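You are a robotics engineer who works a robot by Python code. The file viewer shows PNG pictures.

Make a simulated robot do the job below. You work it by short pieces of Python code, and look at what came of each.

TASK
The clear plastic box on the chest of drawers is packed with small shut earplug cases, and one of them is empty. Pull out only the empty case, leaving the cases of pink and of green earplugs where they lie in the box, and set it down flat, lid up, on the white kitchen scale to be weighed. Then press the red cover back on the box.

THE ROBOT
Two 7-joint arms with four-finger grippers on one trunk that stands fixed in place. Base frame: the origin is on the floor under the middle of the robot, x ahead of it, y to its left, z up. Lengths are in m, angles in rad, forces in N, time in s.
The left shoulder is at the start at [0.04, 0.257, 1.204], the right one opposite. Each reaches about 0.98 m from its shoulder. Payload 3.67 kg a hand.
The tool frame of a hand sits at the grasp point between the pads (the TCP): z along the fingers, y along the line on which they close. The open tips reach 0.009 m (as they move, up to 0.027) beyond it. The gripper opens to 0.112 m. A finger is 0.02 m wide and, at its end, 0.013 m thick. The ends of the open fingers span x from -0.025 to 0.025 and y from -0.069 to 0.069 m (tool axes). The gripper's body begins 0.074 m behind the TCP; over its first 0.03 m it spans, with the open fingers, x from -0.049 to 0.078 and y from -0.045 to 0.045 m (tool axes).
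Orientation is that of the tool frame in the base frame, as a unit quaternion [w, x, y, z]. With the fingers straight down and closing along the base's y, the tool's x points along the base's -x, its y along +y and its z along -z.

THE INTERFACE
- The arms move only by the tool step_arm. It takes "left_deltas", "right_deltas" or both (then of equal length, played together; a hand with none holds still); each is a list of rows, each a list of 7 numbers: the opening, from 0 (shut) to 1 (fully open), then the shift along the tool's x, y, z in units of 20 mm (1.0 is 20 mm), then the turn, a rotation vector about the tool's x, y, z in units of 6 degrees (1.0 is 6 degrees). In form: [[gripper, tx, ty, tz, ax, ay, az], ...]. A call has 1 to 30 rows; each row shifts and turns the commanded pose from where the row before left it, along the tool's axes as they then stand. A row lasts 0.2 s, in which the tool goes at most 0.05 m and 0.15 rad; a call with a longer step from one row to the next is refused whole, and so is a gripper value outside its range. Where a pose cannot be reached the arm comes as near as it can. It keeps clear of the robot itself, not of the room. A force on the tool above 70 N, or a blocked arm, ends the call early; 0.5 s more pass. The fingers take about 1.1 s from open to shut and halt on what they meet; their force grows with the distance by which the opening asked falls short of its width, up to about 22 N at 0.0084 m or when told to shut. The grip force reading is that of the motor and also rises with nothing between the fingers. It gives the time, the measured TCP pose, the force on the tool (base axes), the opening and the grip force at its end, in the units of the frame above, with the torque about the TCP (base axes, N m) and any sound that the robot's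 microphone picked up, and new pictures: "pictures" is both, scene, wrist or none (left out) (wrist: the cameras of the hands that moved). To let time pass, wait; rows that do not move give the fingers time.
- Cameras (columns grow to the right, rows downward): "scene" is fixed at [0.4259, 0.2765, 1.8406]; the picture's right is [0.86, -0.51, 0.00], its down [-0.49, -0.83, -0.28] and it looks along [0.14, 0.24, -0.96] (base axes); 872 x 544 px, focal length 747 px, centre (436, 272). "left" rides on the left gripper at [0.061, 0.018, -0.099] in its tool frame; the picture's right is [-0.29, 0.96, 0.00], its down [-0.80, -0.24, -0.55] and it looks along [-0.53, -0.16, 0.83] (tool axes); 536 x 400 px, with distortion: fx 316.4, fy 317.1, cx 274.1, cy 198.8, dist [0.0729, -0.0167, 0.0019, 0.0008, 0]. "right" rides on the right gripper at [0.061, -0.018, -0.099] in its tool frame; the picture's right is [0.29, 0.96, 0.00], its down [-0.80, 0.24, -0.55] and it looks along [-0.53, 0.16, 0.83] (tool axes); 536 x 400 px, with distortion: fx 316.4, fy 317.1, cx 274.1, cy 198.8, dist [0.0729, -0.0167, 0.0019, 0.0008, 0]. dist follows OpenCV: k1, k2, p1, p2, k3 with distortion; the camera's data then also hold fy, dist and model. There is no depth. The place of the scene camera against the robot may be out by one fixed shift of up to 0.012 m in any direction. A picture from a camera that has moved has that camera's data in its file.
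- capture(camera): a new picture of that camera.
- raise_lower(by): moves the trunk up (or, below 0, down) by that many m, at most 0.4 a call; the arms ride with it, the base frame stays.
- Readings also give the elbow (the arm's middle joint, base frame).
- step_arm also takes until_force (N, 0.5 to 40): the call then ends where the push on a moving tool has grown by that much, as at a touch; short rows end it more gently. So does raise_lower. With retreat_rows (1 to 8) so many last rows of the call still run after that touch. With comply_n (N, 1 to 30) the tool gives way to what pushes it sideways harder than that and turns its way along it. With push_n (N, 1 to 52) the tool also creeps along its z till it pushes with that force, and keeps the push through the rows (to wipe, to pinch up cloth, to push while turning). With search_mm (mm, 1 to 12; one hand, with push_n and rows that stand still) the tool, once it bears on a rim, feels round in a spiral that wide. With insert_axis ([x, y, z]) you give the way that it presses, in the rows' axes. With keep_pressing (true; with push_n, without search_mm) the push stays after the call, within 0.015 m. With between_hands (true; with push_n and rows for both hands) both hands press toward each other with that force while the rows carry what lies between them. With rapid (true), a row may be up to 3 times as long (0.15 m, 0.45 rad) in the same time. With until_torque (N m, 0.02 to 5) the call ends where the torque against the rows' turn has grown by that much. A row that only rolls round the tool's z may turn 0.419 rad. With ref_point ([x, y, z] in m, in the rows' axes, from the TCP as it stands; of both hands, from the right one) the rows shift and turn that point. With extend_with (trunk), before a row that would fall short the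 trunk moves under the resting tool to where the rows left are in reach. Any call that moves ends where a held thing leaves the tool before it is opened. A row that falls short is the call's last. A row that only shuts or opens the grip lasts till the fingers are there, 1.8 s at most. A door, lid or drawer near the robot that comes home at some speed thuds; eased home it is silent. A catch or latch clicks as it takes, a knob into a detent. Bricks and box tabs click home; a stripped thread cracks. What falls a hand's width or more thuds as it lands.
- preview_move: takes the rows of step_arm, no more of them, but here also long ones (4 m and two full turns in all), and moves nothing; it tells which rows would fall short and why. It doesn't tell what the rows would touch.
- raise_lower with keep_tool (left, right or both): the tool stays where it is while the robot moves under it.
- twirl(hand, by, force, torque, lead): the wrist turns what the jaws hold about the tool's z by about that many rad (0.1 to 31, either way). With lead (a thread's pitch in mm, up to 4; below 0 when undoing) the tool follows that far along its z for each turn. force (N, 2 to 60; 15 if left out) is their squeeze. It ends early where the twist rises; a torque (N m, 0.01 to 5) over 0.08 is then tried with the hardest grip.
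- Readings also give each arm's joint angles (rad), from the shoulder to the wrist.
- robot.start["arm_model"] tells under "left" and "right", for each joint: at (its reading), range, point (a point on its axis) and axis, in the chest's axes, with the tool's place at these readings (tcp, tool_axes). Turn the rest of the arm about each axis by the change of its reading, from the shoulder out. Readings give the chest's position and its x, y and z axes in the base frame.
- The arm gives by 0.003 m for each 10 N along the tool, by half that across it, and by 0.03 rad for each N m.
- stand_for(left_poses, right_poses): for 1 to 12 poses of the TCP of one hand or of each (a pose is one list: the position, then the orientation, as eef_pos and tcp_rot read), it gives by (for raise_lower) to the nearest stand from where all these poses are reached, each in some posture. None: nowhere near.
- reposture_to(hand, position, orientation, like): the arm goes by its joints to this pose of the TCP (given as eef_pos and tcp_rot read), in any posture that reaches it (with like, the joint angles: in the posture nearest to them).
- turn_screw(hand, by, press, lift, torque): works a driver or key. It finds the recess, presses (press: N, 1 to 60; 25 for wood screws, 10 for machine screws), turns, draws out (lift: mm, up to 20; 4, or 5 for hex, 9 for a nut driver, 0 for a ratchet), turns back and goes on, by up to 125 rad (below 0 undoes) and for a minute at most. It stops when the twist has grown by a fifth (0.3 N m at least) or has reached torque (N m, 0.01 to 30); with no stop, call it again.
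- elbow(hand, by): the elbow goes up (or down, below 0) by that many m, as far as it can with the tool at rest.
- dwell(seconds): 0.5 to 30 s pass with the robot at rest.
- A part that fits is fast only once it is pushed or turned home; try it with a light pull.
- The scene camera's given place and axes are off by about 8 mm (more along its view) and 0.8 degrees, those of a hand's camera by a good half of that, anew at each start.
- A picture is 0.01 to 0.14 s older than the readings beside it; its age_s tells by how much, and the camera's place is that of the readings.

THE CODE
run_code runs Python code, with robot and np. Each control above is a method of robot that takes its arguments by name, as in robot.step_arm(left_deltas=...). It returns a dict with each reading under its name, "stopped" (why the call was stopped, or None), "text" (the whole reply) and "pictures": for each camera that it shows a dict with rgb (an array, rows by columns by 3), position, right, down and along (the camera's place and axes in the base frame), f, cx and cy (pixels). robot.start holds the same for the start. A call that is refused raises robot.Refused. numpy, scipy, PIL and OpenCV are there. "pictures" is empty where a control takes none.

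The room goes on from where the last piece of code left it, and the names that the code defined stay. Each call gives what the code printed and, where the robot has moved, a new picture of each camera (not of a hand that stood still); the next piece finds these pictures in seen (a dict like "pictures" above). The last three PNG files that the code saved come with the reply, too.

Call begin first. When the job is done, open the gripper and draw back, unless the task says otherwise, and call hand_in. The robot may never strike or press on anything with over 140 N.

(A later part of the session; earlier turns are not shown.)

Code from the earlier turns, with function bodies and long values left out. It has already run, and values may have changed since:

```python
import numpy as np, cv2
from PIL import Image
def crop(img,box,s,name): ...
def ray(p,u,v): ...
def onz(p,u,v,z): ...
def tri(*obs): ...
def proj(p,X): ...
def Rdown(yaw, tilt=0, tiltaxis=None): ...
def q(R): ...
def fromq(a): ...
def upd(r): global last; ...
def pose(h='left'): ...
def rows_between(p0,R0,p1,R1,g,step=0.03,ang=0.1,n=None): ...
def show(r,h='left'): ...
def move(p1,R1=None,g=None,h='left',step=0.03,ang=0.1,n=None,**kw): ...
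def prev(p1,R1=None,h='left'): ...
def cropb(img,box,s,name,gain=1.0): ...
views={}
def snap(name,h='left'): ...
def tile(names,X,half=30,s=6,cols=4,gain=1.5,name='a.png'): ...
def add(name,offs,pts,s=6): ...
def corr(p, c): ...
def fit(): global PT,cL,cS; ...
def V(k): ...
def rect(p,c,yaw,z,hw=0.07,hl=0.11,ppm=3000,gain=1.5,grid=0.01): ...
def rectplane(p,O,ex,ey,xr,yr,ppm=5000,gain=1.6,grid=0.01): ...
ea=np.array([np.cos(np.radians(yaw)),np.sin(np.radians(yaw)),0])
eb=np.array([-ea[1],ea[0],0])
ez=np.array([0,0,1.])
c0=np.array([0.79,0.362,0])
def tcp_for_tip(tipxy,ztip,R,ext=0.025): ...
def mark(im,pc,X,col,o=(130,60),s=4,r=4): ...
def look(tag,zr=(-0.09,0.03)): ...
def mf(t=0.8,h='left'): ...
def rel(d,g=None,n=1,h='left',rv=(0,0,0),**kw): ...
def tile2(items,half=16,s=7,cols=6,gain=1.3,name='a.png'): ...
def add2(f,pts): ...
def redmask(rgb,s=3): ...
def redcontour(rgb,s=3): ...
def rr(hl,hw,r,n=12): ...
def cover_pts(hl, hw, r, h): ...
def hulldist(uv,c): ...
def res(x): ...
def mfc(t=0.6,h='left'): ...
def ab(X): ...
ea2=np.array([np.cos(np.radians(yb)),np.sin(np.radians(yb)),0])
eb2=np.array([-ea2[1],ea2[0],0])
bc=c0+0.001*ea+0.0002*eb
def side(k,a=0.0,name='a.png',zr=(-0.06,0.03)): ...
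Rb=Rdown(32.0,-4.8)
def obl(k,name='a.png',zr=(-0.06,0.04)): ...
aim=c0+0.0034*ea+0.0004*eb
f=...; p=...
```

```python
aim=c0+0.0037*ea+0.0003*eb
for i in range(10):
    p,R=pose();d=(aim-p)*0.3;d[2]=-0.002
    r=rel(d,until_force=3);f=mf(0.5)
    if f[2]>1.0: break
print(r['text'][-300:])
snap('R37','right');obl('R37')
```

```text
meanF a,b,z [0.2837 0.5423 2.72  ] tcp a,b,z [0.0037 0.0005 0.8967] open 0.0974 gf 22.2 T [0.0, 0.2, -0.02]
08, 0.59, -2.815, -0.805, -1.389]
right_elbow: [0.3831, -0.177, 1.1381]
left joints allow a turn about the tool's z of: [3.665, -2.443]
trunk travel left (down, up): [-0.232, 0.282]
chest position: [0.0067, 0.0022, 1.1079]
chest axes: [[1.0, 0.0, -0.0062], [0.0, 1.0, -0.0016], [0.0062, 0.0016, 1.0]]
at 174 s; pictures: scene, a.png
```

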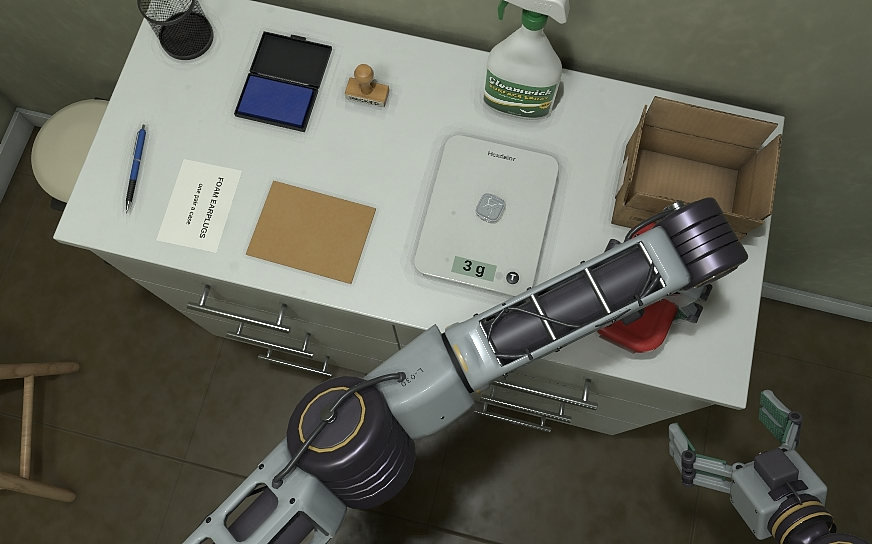

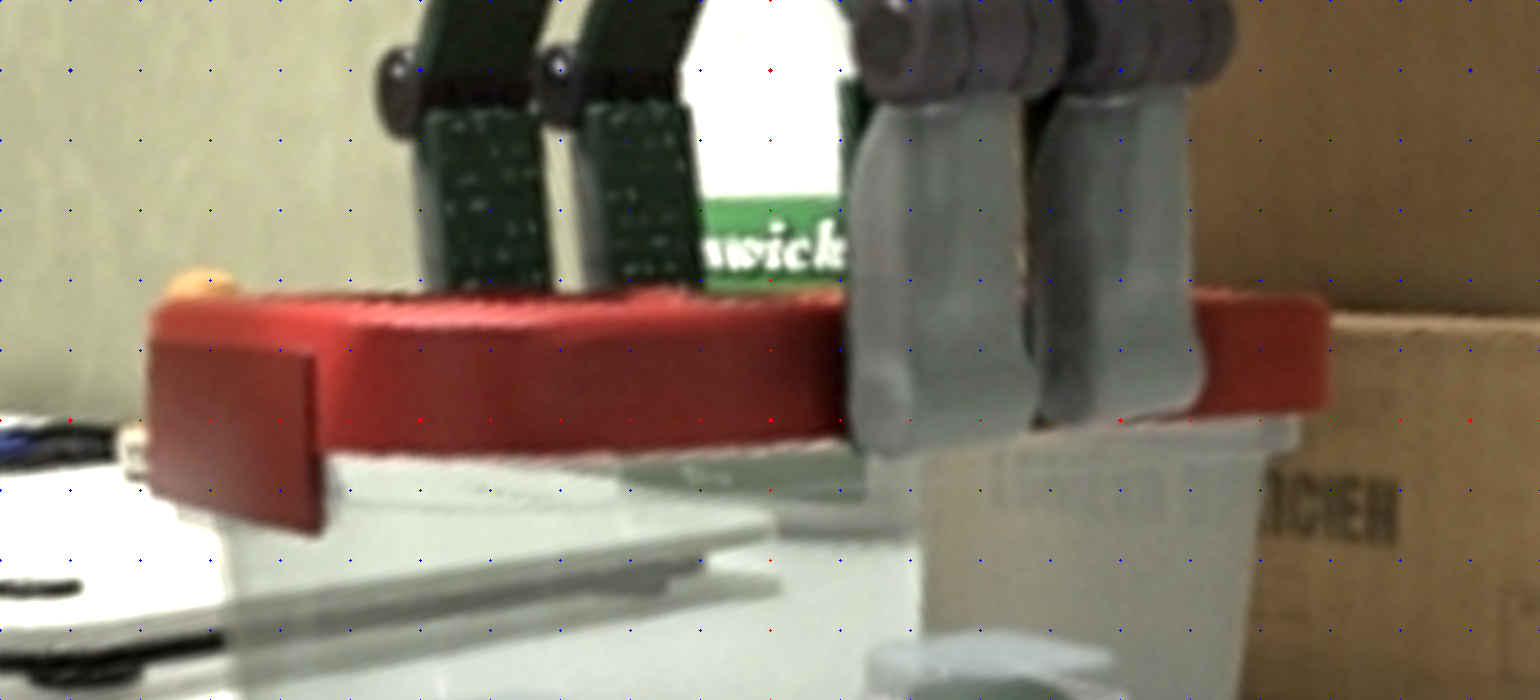

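```python
def contact(t=0.6):
    r=upd(robot.dwell(seconds=t));f=np.array(r['left_mean force'])+np.array([0,0,0.35]);T=np.array(r['left_torque']);p,R=pose();M=R.as_matrix()
    s=''
    if f[2]>1:
        rr_=np.array([-T[1],T[0],0])/f[2];s=f'contact a,b {rr_@ea:.3f} {rr_@eb:.3f}'
    print('  F',np.array([f@ea,f@eb,f[2]]).round(1),'tcp',ab(p),'yaw %.2f roll %.2f tilt %.2f'%(np.degrees(np.arctan2(-M[0,1],M[1,1])),np.degrees(M[2,1]),np.degrees(M[2,0])),'T',T,'open',r['left_opening'],s)
    return f
def sounds(r):
    ex=[l for l in r['text'].split('\n') if not l.startswith(('left_','right_','clock','chest','trunk travel','left joints'))]
    if ex: print('   >>',ex)
sounds(rel(0.002*ez));contact()
sounds(rel(0.0004*eb-0.0003*ea,rv=(0,0,-0.6)));contact()
for i in range(8):
    r=rel(-0.0015*ez,until_force=3);sounds(r);f=contact()
    if f[2]>1.5: break
snap('R38','right');obl('R38')
```

```text
F [ 0.3 -0.1 -0.1] tcp [ 0.0048 -0.0014  0.8991] yaw 31.96 roll -0.22 tilt -4.94 T [-0.01 -0.03 -0.01] open 0.0974 
  F [-0.   0.3  0.6] tcp [ 0.0048 -0.0002  0.8977] yaw 31.46 roll -0.03 tilt -4.75 T [-0.02  0.06  0.01] open 0.0974 
  F [-0.5 -0.1  2.1] tcp [ 0.0036 -0.0017  0.8975] yaw 31.47 roll 0.08 tilt -4.78 T [-0.01  0.11  0.  ] open 0.0974 contact a,b -0.047 0.024
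at 178 s; pictures: scene, a.png
```

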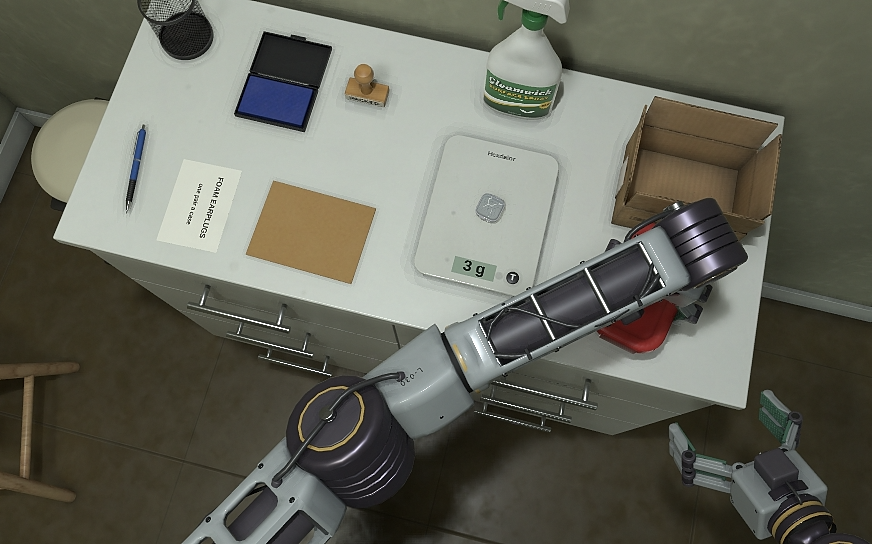

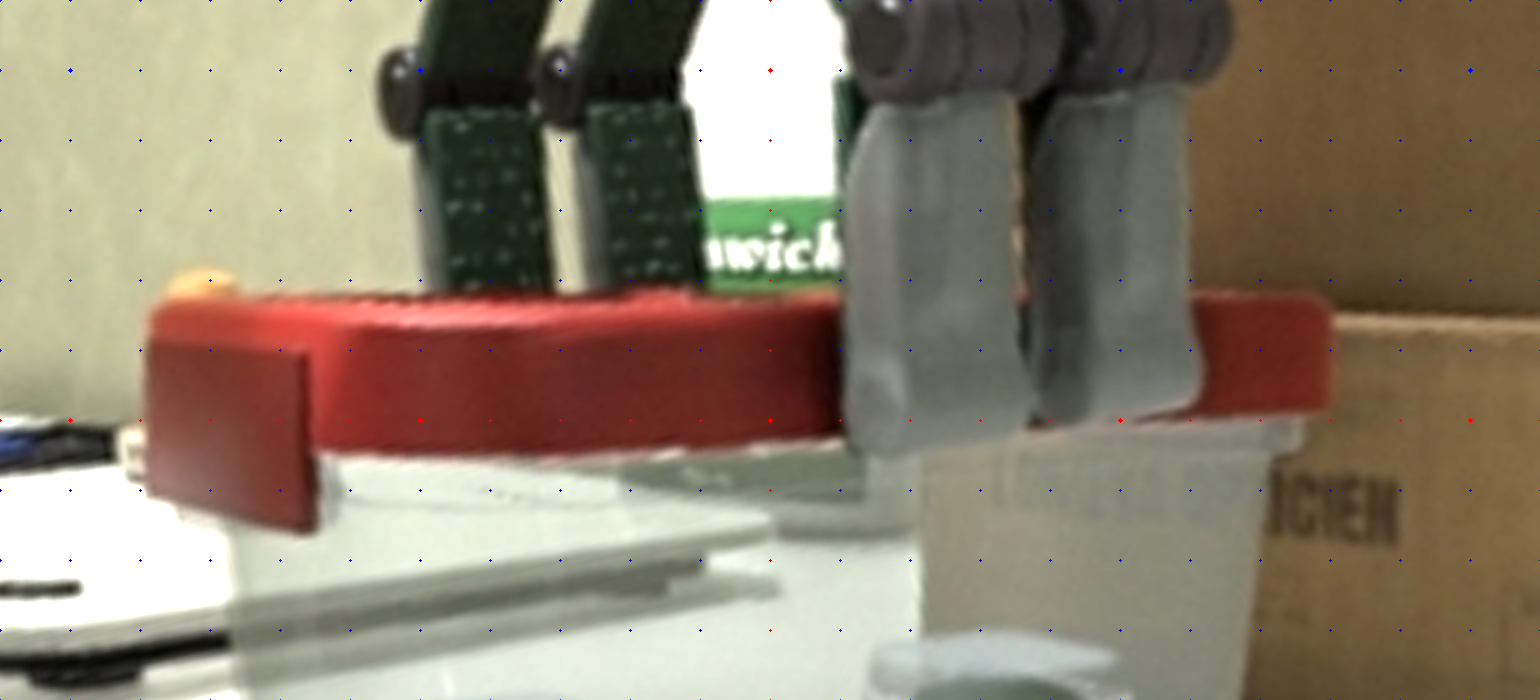

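```python
sounds(rel(0.002*ez+0.001*eb));contact()
sounds(rel(0.0017*eb-0.0007*ea));contact()
for i in range(8):
    r=rel(-0.0015*ez,until_force=3);sounds(r);f=contact()
    if f[2]>1.5: break
snap('R39','right');obl('R39')
```

```text
F [-0.2  0.  -0.1] tcp [0.0055 0.0012 0.8981] yaw 31.60 roll -0.21 tilt -4.94 T [-0.02  0.04 -0.02] open 0.0974 
  F [0.3 0.  0.1] tcp [0.0028 0.0033 0.8979] yaw 31.46 roll -0.17 tilt -4.83 T [-0.01  0.01 -0.01] open 0.0974 
  F [ 0.1 -0.3  0.1] tcp [0.0039 0.0031 0.8966] yaw 31.46 roll -0.17 tilt -4.83 T [0.   0.02 0.01] open 0.0974 
  F [ 0.2 -0.4  2.4] tcp [0.0031 0.004  0.897 ] yaw 31.46 roll -0.25 tilt -4.69 T [-0.15  0.08  0.01] open 0.0974 contact a,b -0.063 -0.036
at 183 s; pictures: scene, a.png
```

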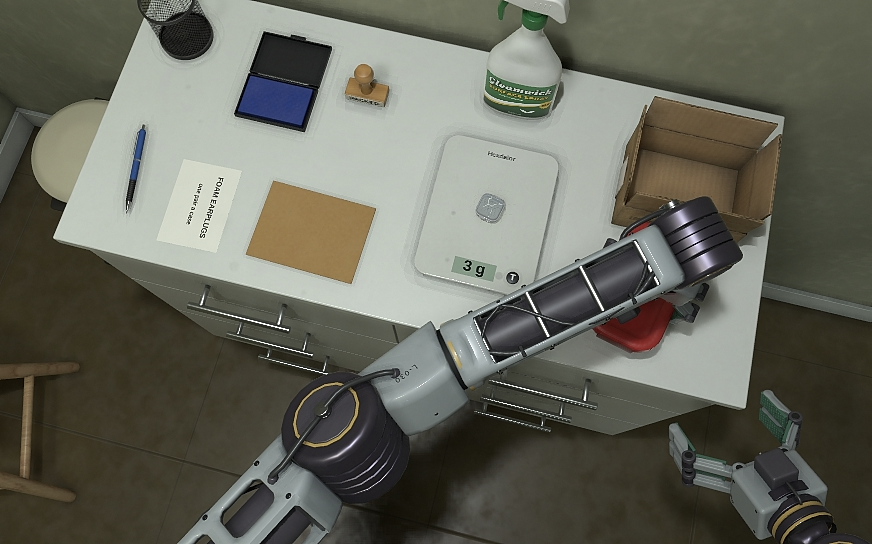

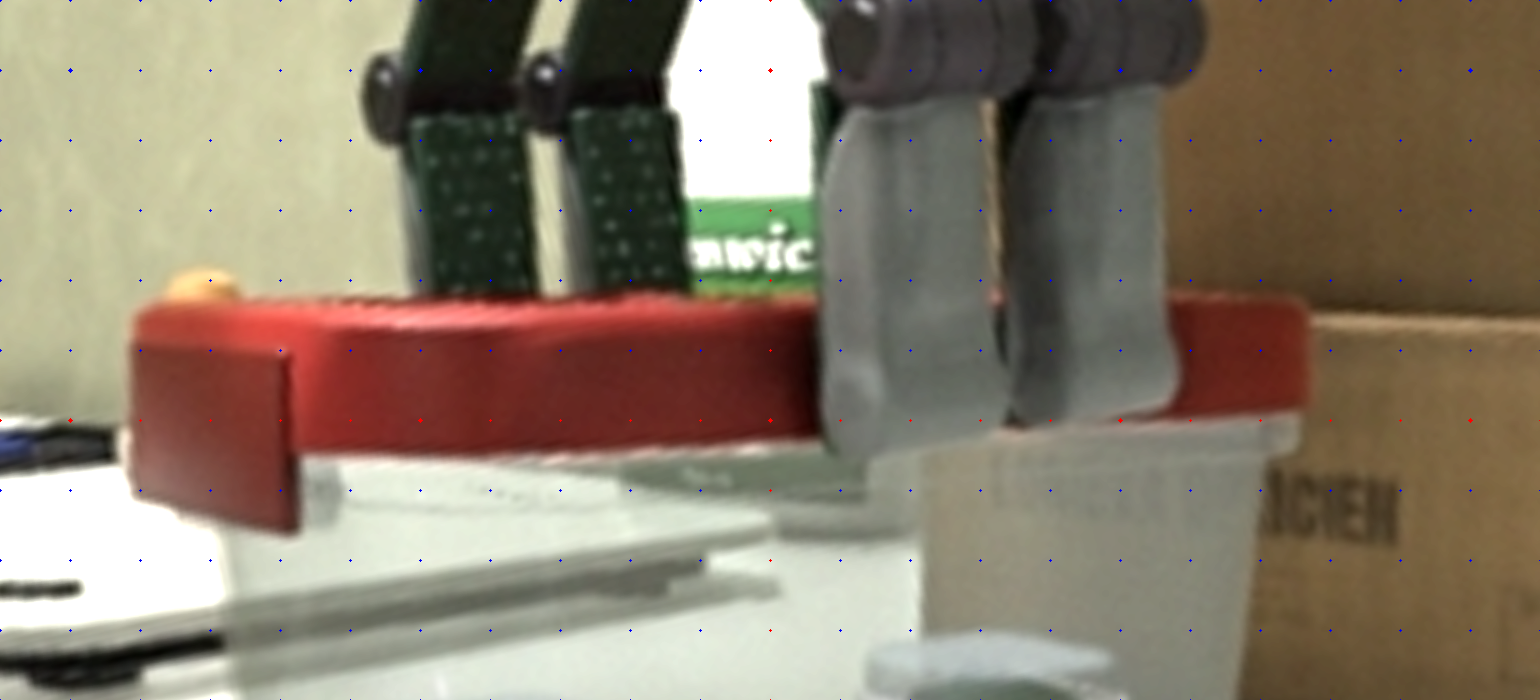

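```python
aim=c0+0.0036*ea+0.0012*eb
sounds(rel(0.002*ez));contact()
for i in range(4):
    p,R=pose();d=aim-p;d[2]=0
    if np.linalg.norm(d)<0.0008: break
    sounds(rel(d*0.6));contact()
for i in range(8):
    r=rel(-0.0015*ez,until_force=3);sounds(r);f=contact()
    if f[2]>1.5: break
snap('R40','right');obl('R40')
```

```text
F [0.  0.2 0. ] tcp [0.003  0.0019 0.8978] yaw 31.45 roll -0.28 tilt -4.80 T [ 0.    0.01 -0.02] open 0.0974 
  F [ 0.1 -0.1  0.2] tcp [0.0035 0.0016 0.898 ] yaw 31.60 roll -0.21 tilt -4.94 T [ 0.04 -0.02 -0.01] open 0.0974 
  F [0.  0.  0.2] tcp [0.0032 0.0023 0.897 ] yaw 31.46 roll -0.17 tilt -4.83 T [0.01 0.01 0.03] open 0.0974 
  F [-0.6  0.4  2.6] tcp [0.0042 0.002  0.8973] yaw 31.35 roll -0.25 tilt -4.69 T [-0.09  0.09 -0.03] open 0.0974 contact a,b -0.047 -0.011
at 188 s; pictures: scene, a.png
```

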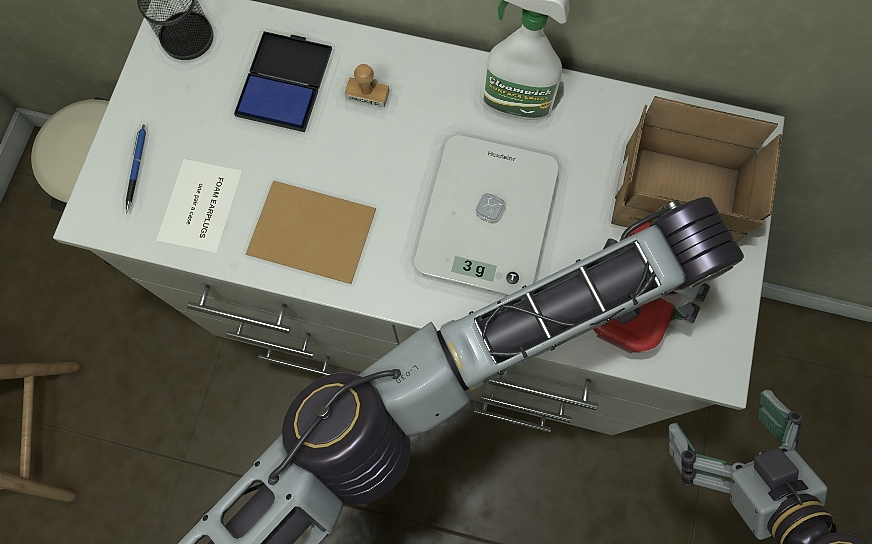

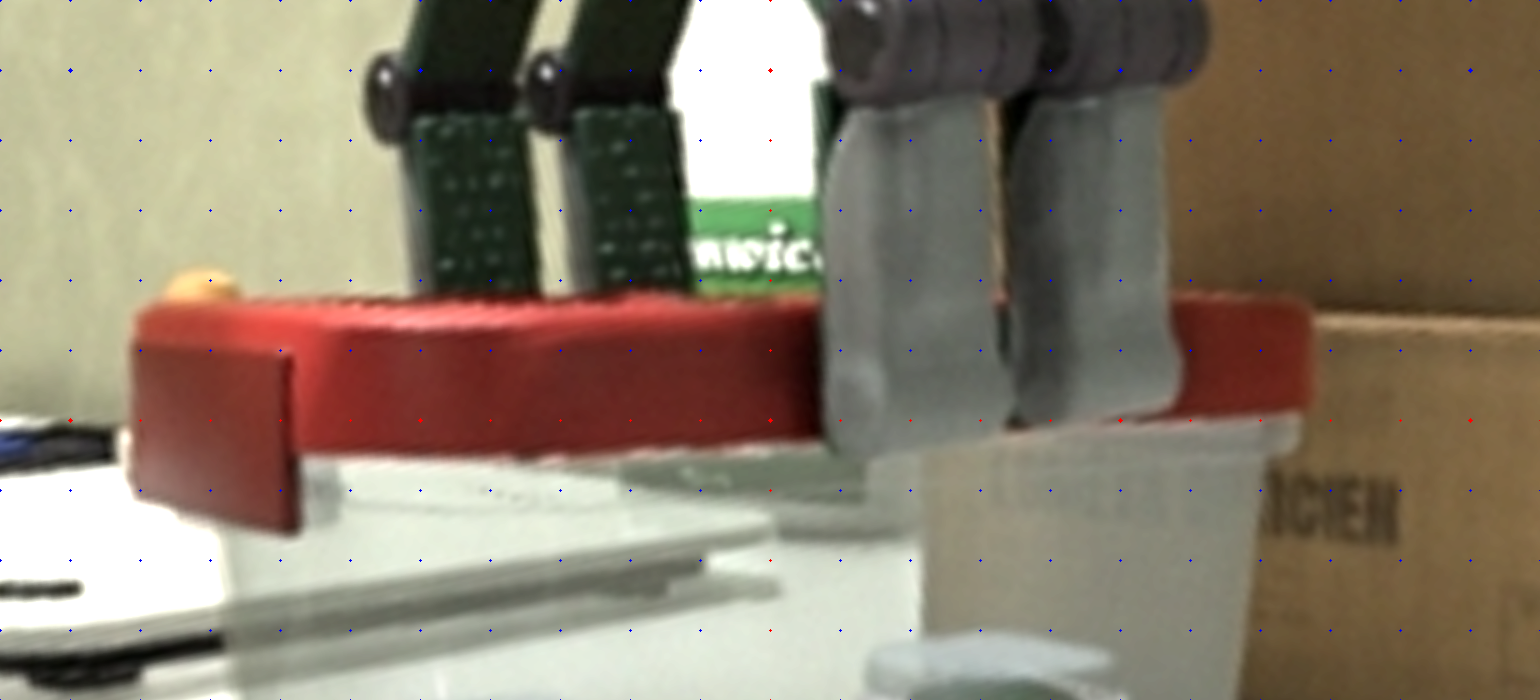

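```python
sounds(rel(0.003*ez));contact()
r=move([0.68,0.17,0.90],Rdown(45,-52),h='right')
r=move([0.632,0.268,0.885],Rdown(26,-52),h='right',step=0.015)
p=snap('R41','right');print(ab(p['position']));side('R41',zr=(-0.04,0.03));contact()
```

```text
F [-0.3  0.3  0.2] tcp [0.0038 0.0019 0.8988] yaw 31.46 roll -0.20 tilt -4.94 T [-0.03  0.03  0.02] open 0.0974 
t 191.3 stop None p [0.6775 0.169  0.8996] z [ 0.557   0.5578 -0.6153] y [-0.7075  0.7067  0.0002] F [-0.2, -0.7, 0.3] T [0.0, 0.03, 0.02] open 0.1121 gf 0.0
    ["right joints allow a turn about the tool's z of: [6.283, -2.094]"]
    err [-0.0025 -0.001  -0.0004] [ 0.0281 -0.0086  0.0306]
t 193.4 stop None p [0.6324 0.2711 0.8829] z [ 0.709   0.346  -0.6145] y [-0.4381  0.8989  0.0005] F [-0.1, -0.4, 0.1] T [0.03, 0.0, 0.05] open 0.1121 gf 0.0
    ["right joints allow a turn about the tool's z of: [5.236, -1.222]"]
    err [ 0.0004  0.0031 -0.0021] [ 0.0652 -0.0638 -0.0149]
[-0.3015 -0.      0.8966]
  F [-0.1  0.  -0.1] tcp [0.0039 0.0031 0.8985] yaw 31.46 roll -0.17 tilt -4.83 T [-0.02 -0.01  0.  ] open 0.0974
at 194 s; pictures: scene, right, a.png
```

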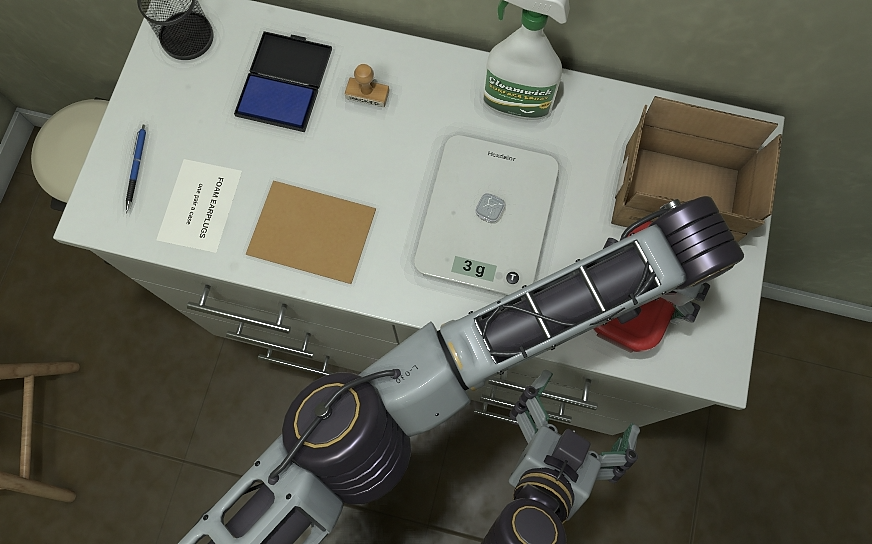

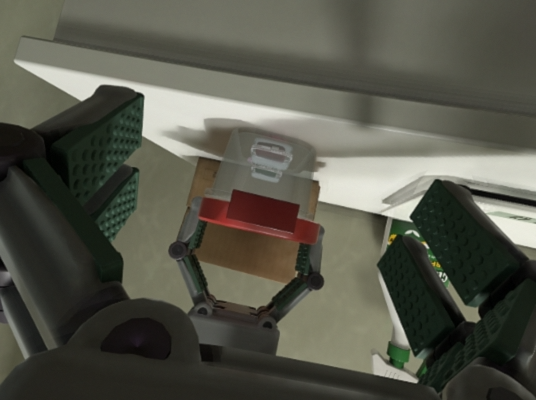

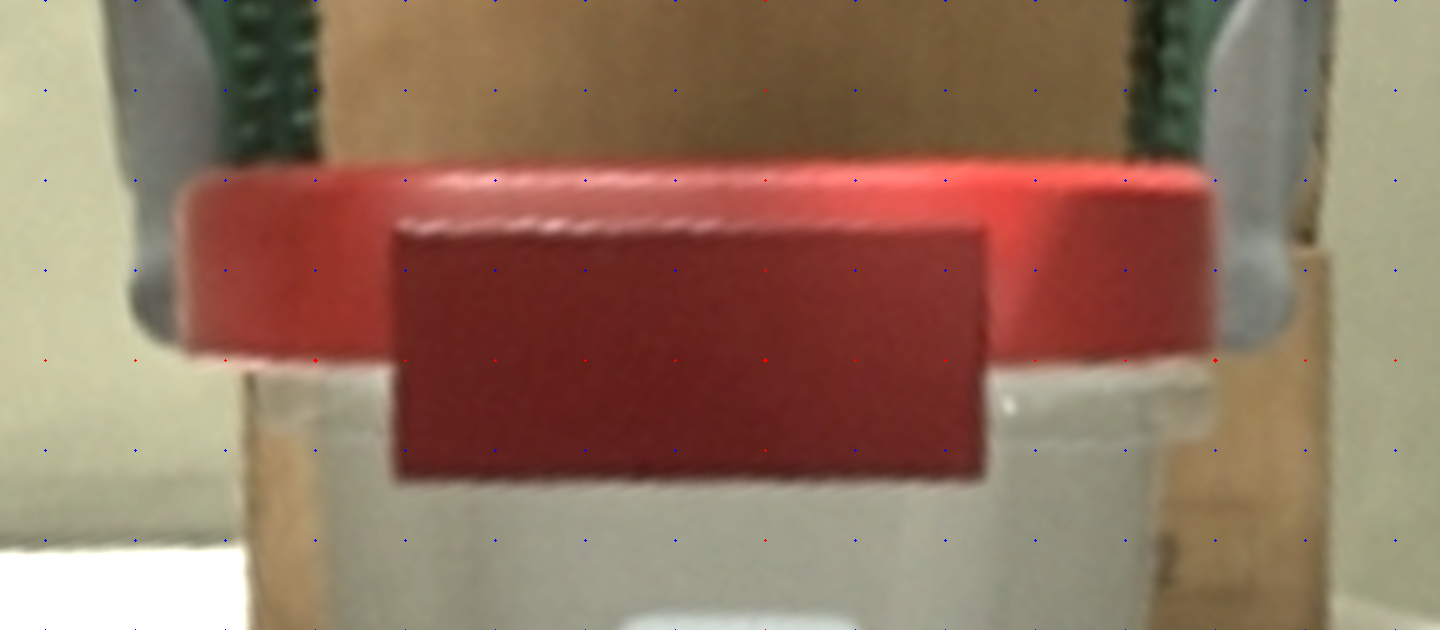

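```python
sounds(rel(-0.0034*eb+0.0005*ez,n=2));contact()
p=snap('R42','right');side('R42',zr=(-0.04,0.03))
```

```text
F [-0.1 -0.2 -0. ] tcp [ 0.0031 -0.0007  0.8981] yaw 31.46 roll -0.17 tilt -4.83 T [ 0.02  0.01 -0.01] open 0.0974
at 195 s; pictures: scene, a.png
```

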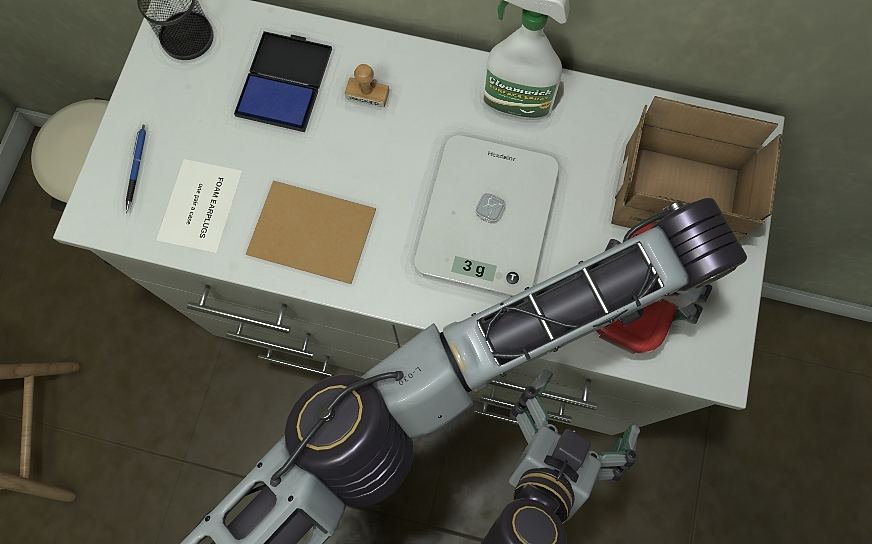

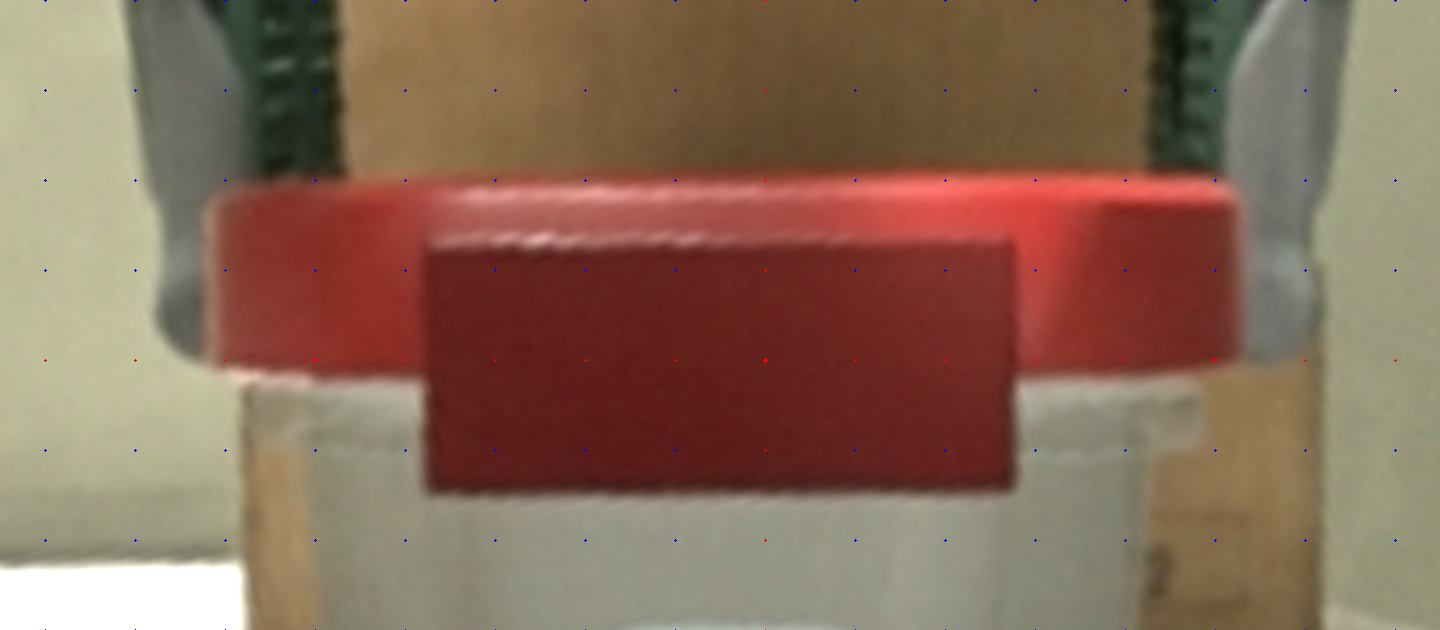

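```python
for i in range(8):
    r=rel(-0.0015*ez,until_force=5);sounds(r);f=contact()
    if f[2]>6: break
p=snap('R43','right');side('R43',zr=(-0.04,0.03))
```

```text
F [-1.   0.1  3.8] tcp [ 0.0038 -0.0018  0.8976] yaw 31.47 roll 0.05 tilt -4.89 T [0.09 0.14 0.06] open 0.0974 contact a,b -0.019 0.040
  F [-1.   0.3  5.8] tcp [ 0.004  -0.0018  0.8974] yaw 31.47 roll 0.19 tilt -4.81 T [0.2  0.26 0.01] open 0.0974 contact a,b -0.019 0.053
  F [-0.3 -0.1  9.1] tcp [ 0.004  -0.0018  0.8973] yaw 31.48 roll 0.44 tilt -4.76 T [0.25 0.3  0.03] open 0.0974 contact a,b -0.013 0.041
at 199 s; pictures: scene, a.png
```

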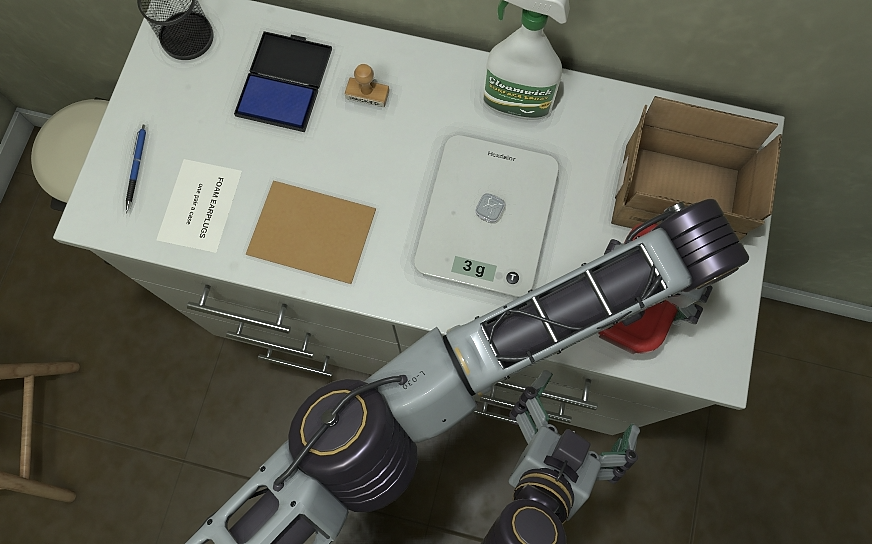

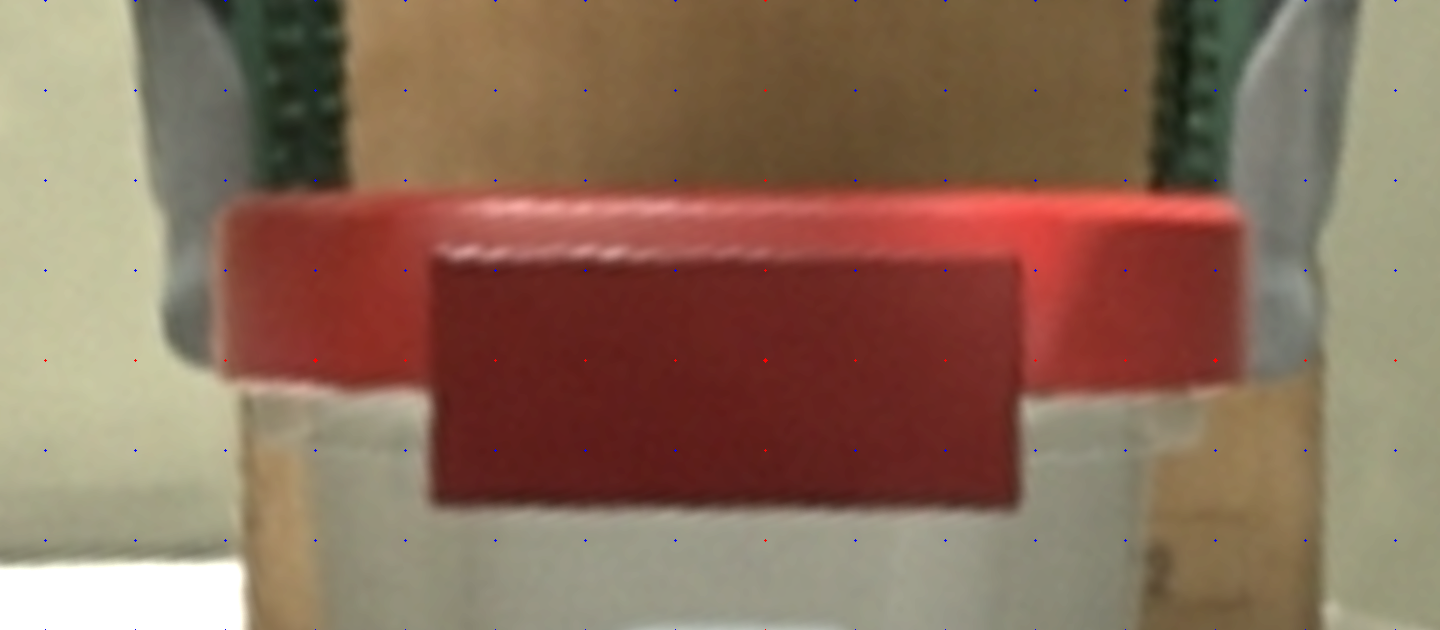

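```python
sounds(rel(0.006*ez,n=2));contact()
sounds(rel(-0.0012*ez,rv=1.0*ea,n=2,until_force=3));f=contact()
if f[2]<2:
    sounds(rel(-0.0008*ez,rv=1.0*ea,n=2,until_force=3));f=contact()
p=snap('R44','right');side('R44',zr=(-0.04,0.03))
```

```text
F [-0.1 -0.   0.1] tcp [0.0028 0.0006 0.8975] yaw 31.46 roll -0.20 tilt -4.94 T [ 0.04 -0.02 -0.03] open 0.0974 
  F [0.1 0.3 0. ] tcp [ 0.0046 -0.0001  0.8977] yaw 31.50 roll 0.77 tilt -4.85 T [-0.03 -0.01 -0.01] open 0.0974 
  F [-0.1  0.   0. ] tcp [ 0.0046 -0.0006  0.8973] yaw 31.43 roll 1.83 tilt -4.91 T [ 0.   -0.02  0.02] open 0.0974
at 204 s; pictures: scene, a.png
```

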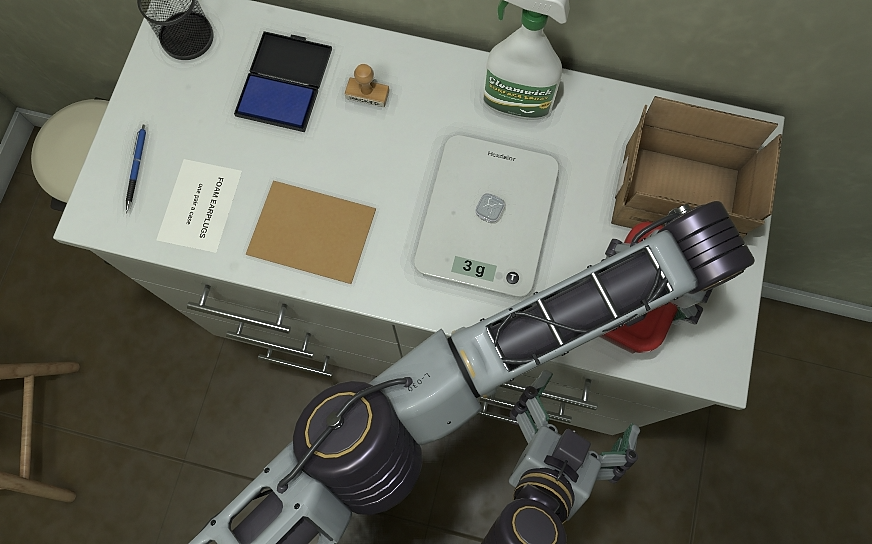

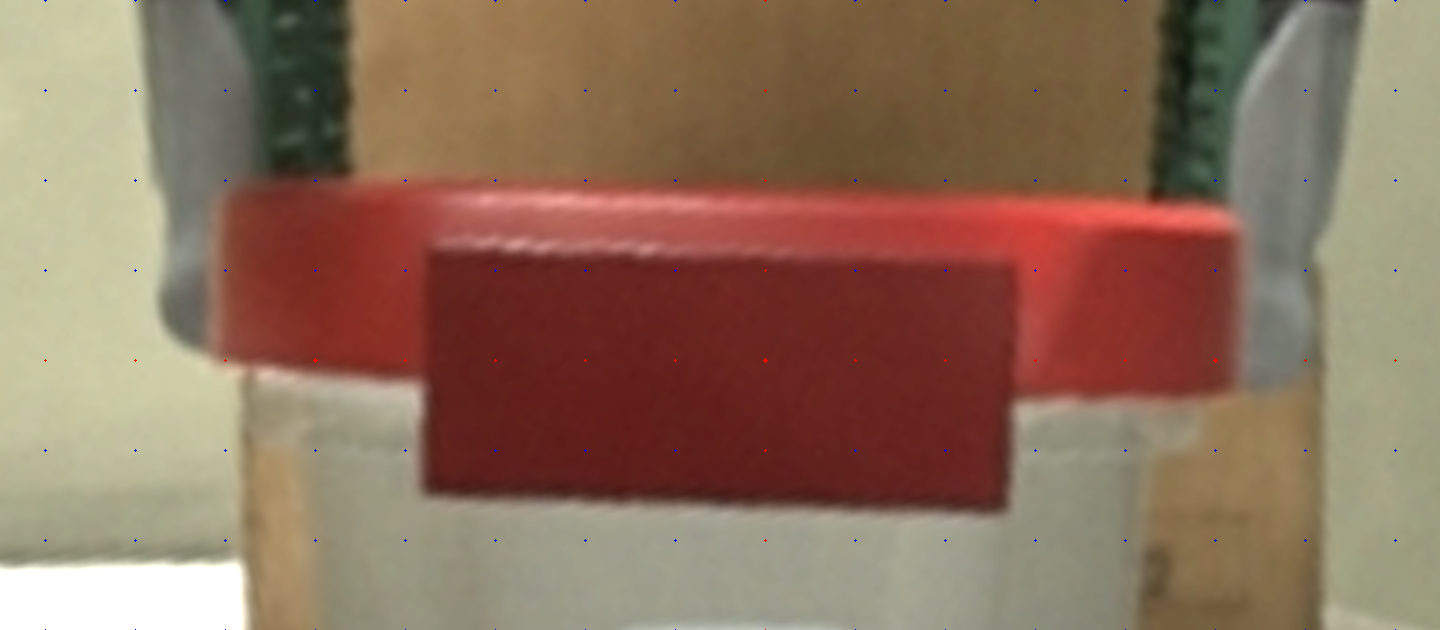

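```python
sounds(rel(0.0015*eb-0.0006*ez,n=2,until_force=3));f=contact()
for i in range(6):
    if f[2]>2.5: break
    roll=np.degrees(pose()[1].as_matrix()[2,1])
    r=rel(0.0004*eb-0.0013*ez,rv=-min(0.6,max(roll,0))*ea*(i>0),until_force=4);sounds(r);f=contact()
p=snap('R45','right');side('R45',zr=(-0.04,0.03))
```

```text
F [-0.3 -0.2  0.2] tcp [0.0033 0.0012 0.8956] yaw 31.43 roll 1.83 tilt -4.91 T [ 0.   -0.01 -0.02] open 0.0974 
  F [-0.2  0.  -0.1] tcp [0.0032 0.0002 0.8949] yaw 31.43 roll 1.83 tilt -4.91 T [0.01 0.   0.  ] open 0.0974 
  F [0.2 0.2 0. ] tcp [0.0033 0.0034 0.8937] yaw 31.40 roll 1.09 tilt -4.59 T [0.   0.01 0.  ] open 0.0974 
  F [ 0.2 -0.   0.1] tcp [0.0049 0.0027 0.8928] yaw 31.49 roll 0.69 tilt -4.71 T [ 0.01 -0.01  0.03] open 0.0974 
  F [0.  0.1 0.2] tcp [0.0037 0.0017 0.8919] yaw 31.48 roll 0.27 tilt -4.95 T [ 0.   -0.01 -0.01] open 0.0974 
  F [-0.1 -0.1  0.1] tcp [0.0035 0.0036 0.8902] yaw 31.46 roll -0.23 tilt -5.05 T [ 0.01 -0.03 -0.02] open 0.0974 
  F [ 0.2  0.1 -0.2] tcp [0.0027 0.0034 0.8871] yaw 31.46 roll -0.06 tilt -4.86 T [ 0.01 -0.01  0.05] open 0.0974
at 212 s; pictures: scene, left, a.png
```

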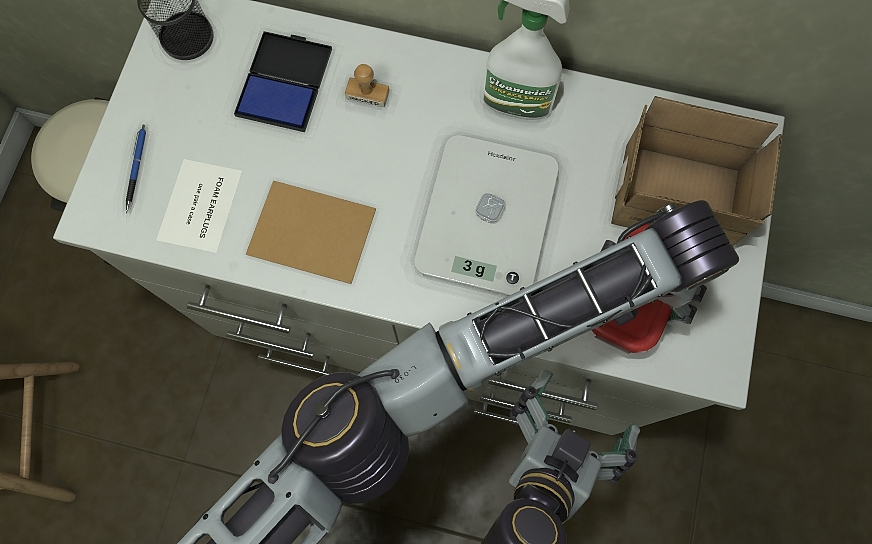

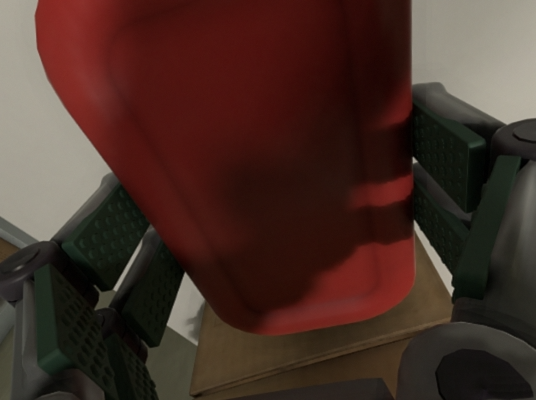

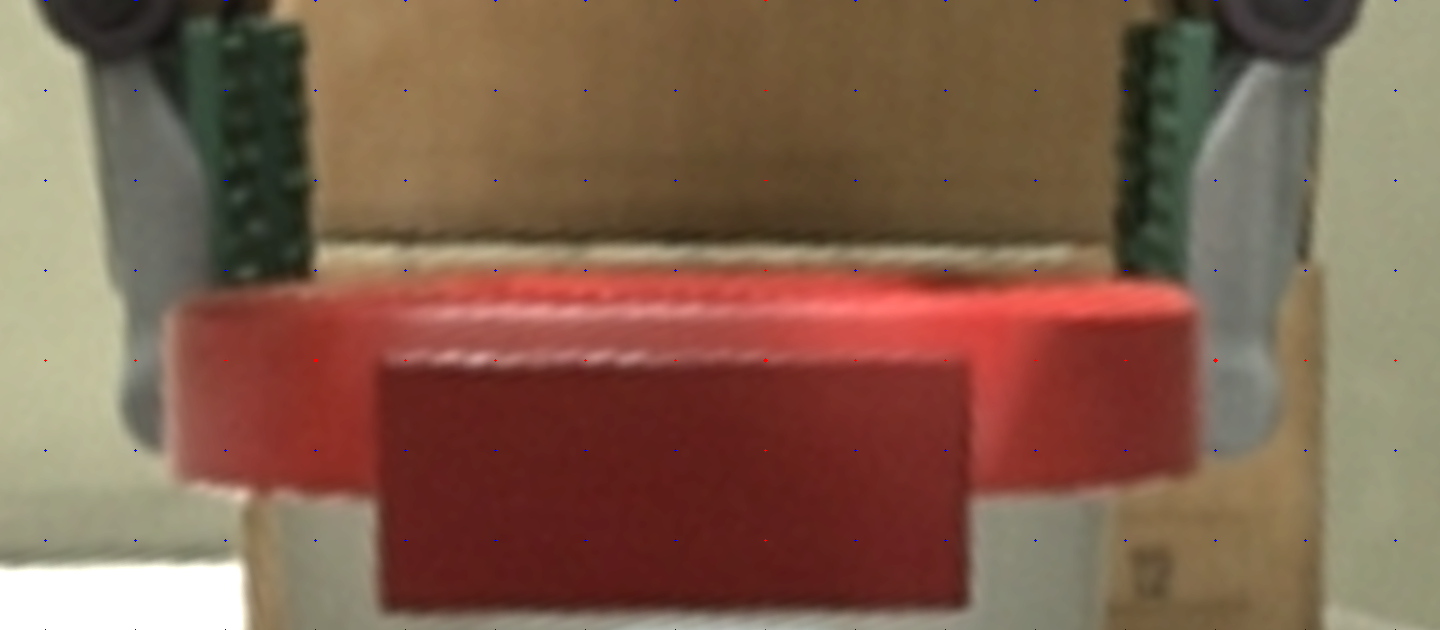

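```python
for i in range(14):
    r=rel(-0.0015*ez,until_force=6);sounds(r);f=contact()
    if f[2]>14: break
p=snap('R46','right');side('R46',zr=(-0.04,0.03))
```

```text
F [0.6 0.4 1.9] tcp [0.0036 0.0028 0.8878] yaw 31.36 roll 0.05 tilt -4.89 T [0.   0.14 0.  ] open 0.0974 contact a,b -0.062 0.039
  F [ 1.3 -0.5  4.4] tcp [0.0035 0.0037 0.8868] yaw 31.35 roll -0.02 tilt -4.75 T [ 0.08  0.21 -0.01] open 0.0974 contact a,b -0.030 0.041
  F [0.9 0.2 6.5] tcp [0.0034 0.0035 0.8867] yaw 31.36 roll 0.23 tilt -4.70 T [ 0.15  0.32 -0.07] open 0.0974 contact a,b -0.029 0.046
   >> ['heard: snap']
  F [-1.5  0.4 10.1] tcp [0.0035 0.0035 0.8866] yaw 31.48 roll 0.33 tilt -4.73 T [ 0.14  0.3  -0.06] open 0.0974 contact a,b -0.018 0.028
  F [-1.5  1.1 11.6] tcp [0.0036 0.0034 0.8865] yaw 31.50 roll 0.16 tilt -4.92 T [0.24 0.26 0.  ] open 0.0974 contact a,b -0.008 0.029
  F [-2.   1.7 13.3] tcp [0.0036 0.0033 0.8864] yaw 31.50 roll 0.13 tilt -5.03 T [ 0.21  0.21 -0.03] open 0.0974 contact a,b -0.005 0.022
  F [-2.6  2.4 14.7] tcp [0.0029 0.0035 0.8866] yaw 31.35 roll -0.12 tilt -5.08 T [ 0.11  0.15 -0.02] open 0.0974 contact a,b -0.005 0.012
at 220 s; pictures: scene, a.png
```

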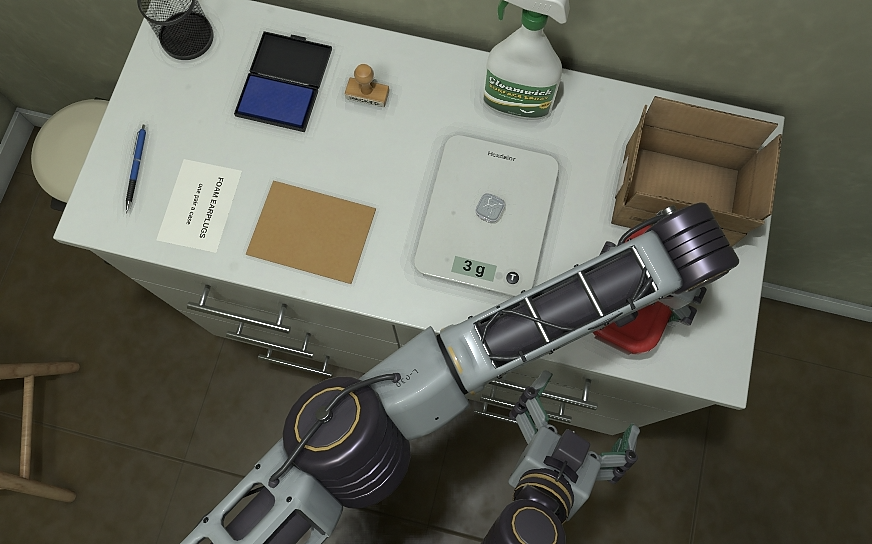

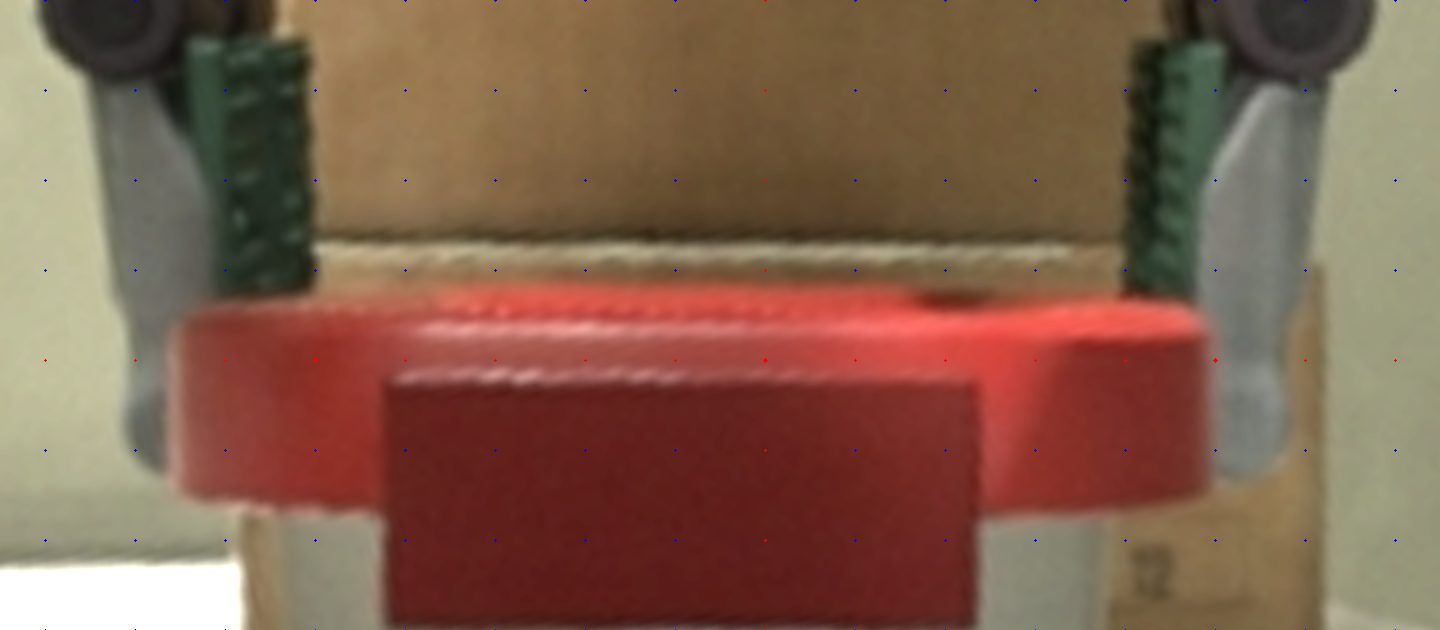

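```python
for i in range(5):
    r=rel(-0.0015*ez,until_force=6);sounds(r);f=contact()
    if f[2]>22: break
for i in range(12):
    r=rel(0.002*ez+(0.0003*f[0]*np.r_[1,0,0]+0.0003*f[1]*np.r_[0,1,0])*0.5);sounds(r);f=contact(0.5)
    if f[2]<1.0: break
snap('R47','right')
sounds(rel(0.005*ez,n=3));f=contact(1.0)
snap('R48','right')
Image.fromarray(np.hstack([rectplane(views[k],bc-0.06*ea2+0.882*ez,-eb2,-ez,(-0.07,0.06),(-0.03,0.085),ppm=5500,gain=1.4) for k in ('R47','R48')])).save('a.png')
```

```text
F [-2.9  2.  15.9] tcp [0.0031 0.0035 0.8862] yaw 31.45 roll -0.29 tilt -5.27 T [ 0.06  0.05 -0.01] open 0.0974 contact a,b -0.001 0.005
  F [-2.9  2.5 16.3] tcp [0.0022 0.0014 0.8842] yaw 31.46 roll -0.18 tilt -5.30 T [0.08 0.   0.03] open 0.0974 contact a,b 0.003 0.004
  F [ 0.3  0.6 14.4] tcp [0.0025 0.0027 0.8814] yaw 31.48 roll -0.25 tilt -5.52 T [ 0.2  -0.15 -0.01] open 0.0974 contact a,b 0.016 0.006
  F [-1.8  0.5 16.5] tcp [0.0026 0.0026 0.8812] yaw 31.34 roll -0.24 tilt -5.52 T [ 0.11 -0.15  0.02] open 0.0974 contact a,b 0.011 0.001
  F [-2.   1.  15.6] tcp [0.0039 0.0022 0.8798] yaw 31.34 roll -0.37 tilt -5.13 T [ 0.07 -0.09  0.01] open 0.0974 contact a,b 0.007 0.001
  F [ 2.2 -0.6 12.8] tcp [0.0039 0.0022 0.8799] yaw 31.33 roll -0.48 tilt -5.10 T [ 0.04 -0.07  0.  ] open 0.0974 contact a,b 0.006 -0.000
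  F [-2.  -0.1  9.5] tcp [0.0039 0.0021 0.8799] yaw 31.23 roll -0.25 tilt -5.16 T [ 0.06 -0.11  0.03] open 0.0974 contact a,b 0.013 -0.001
  F [-1.4  1.   6.4] tcp [0.0039 0.0021 0.8799] yaw 31.23 roll -0.25 tilt -5.16 T [ 0.06 -0.21  0.  ] open 0.0974 contact a,b 0.033 -0.010
  F [ 0.4 -0.4  3.6] tcp [0.0033 0.0024 0.8791] yaw 31.23 roll -0.25 tilt -5.16 T [ 0.03 -0.22 -0.02] open 0.0974 contact a,b 0.056 -0.026
  F [-0.3 -0.2  1.3] tcp [0.0035 0.0038 0.8804] yaw 31.34 roll -0.45 tilt -4.99 T [-0.03 -0.1  -0.04] open 0.0974 contact a,b 0.052 -0.059
  F [-0.1  0.3 -0.5] tcp [0.0026 0.0036 0.8813] yaw 31.35 roll -0.14 tilt -4.72 T [ 0.01 -0.02 -0.01] open 0.0974 
  F [ 0.   0.1 -0.7] tcp [0.0038 0.0045 0.887 ] yaw 31.35 roll -0.14 tilt -4.72 T [-0.02 -0.01  0.  ] open 0.0974
at 234 s; pictures: scene, a.png
```

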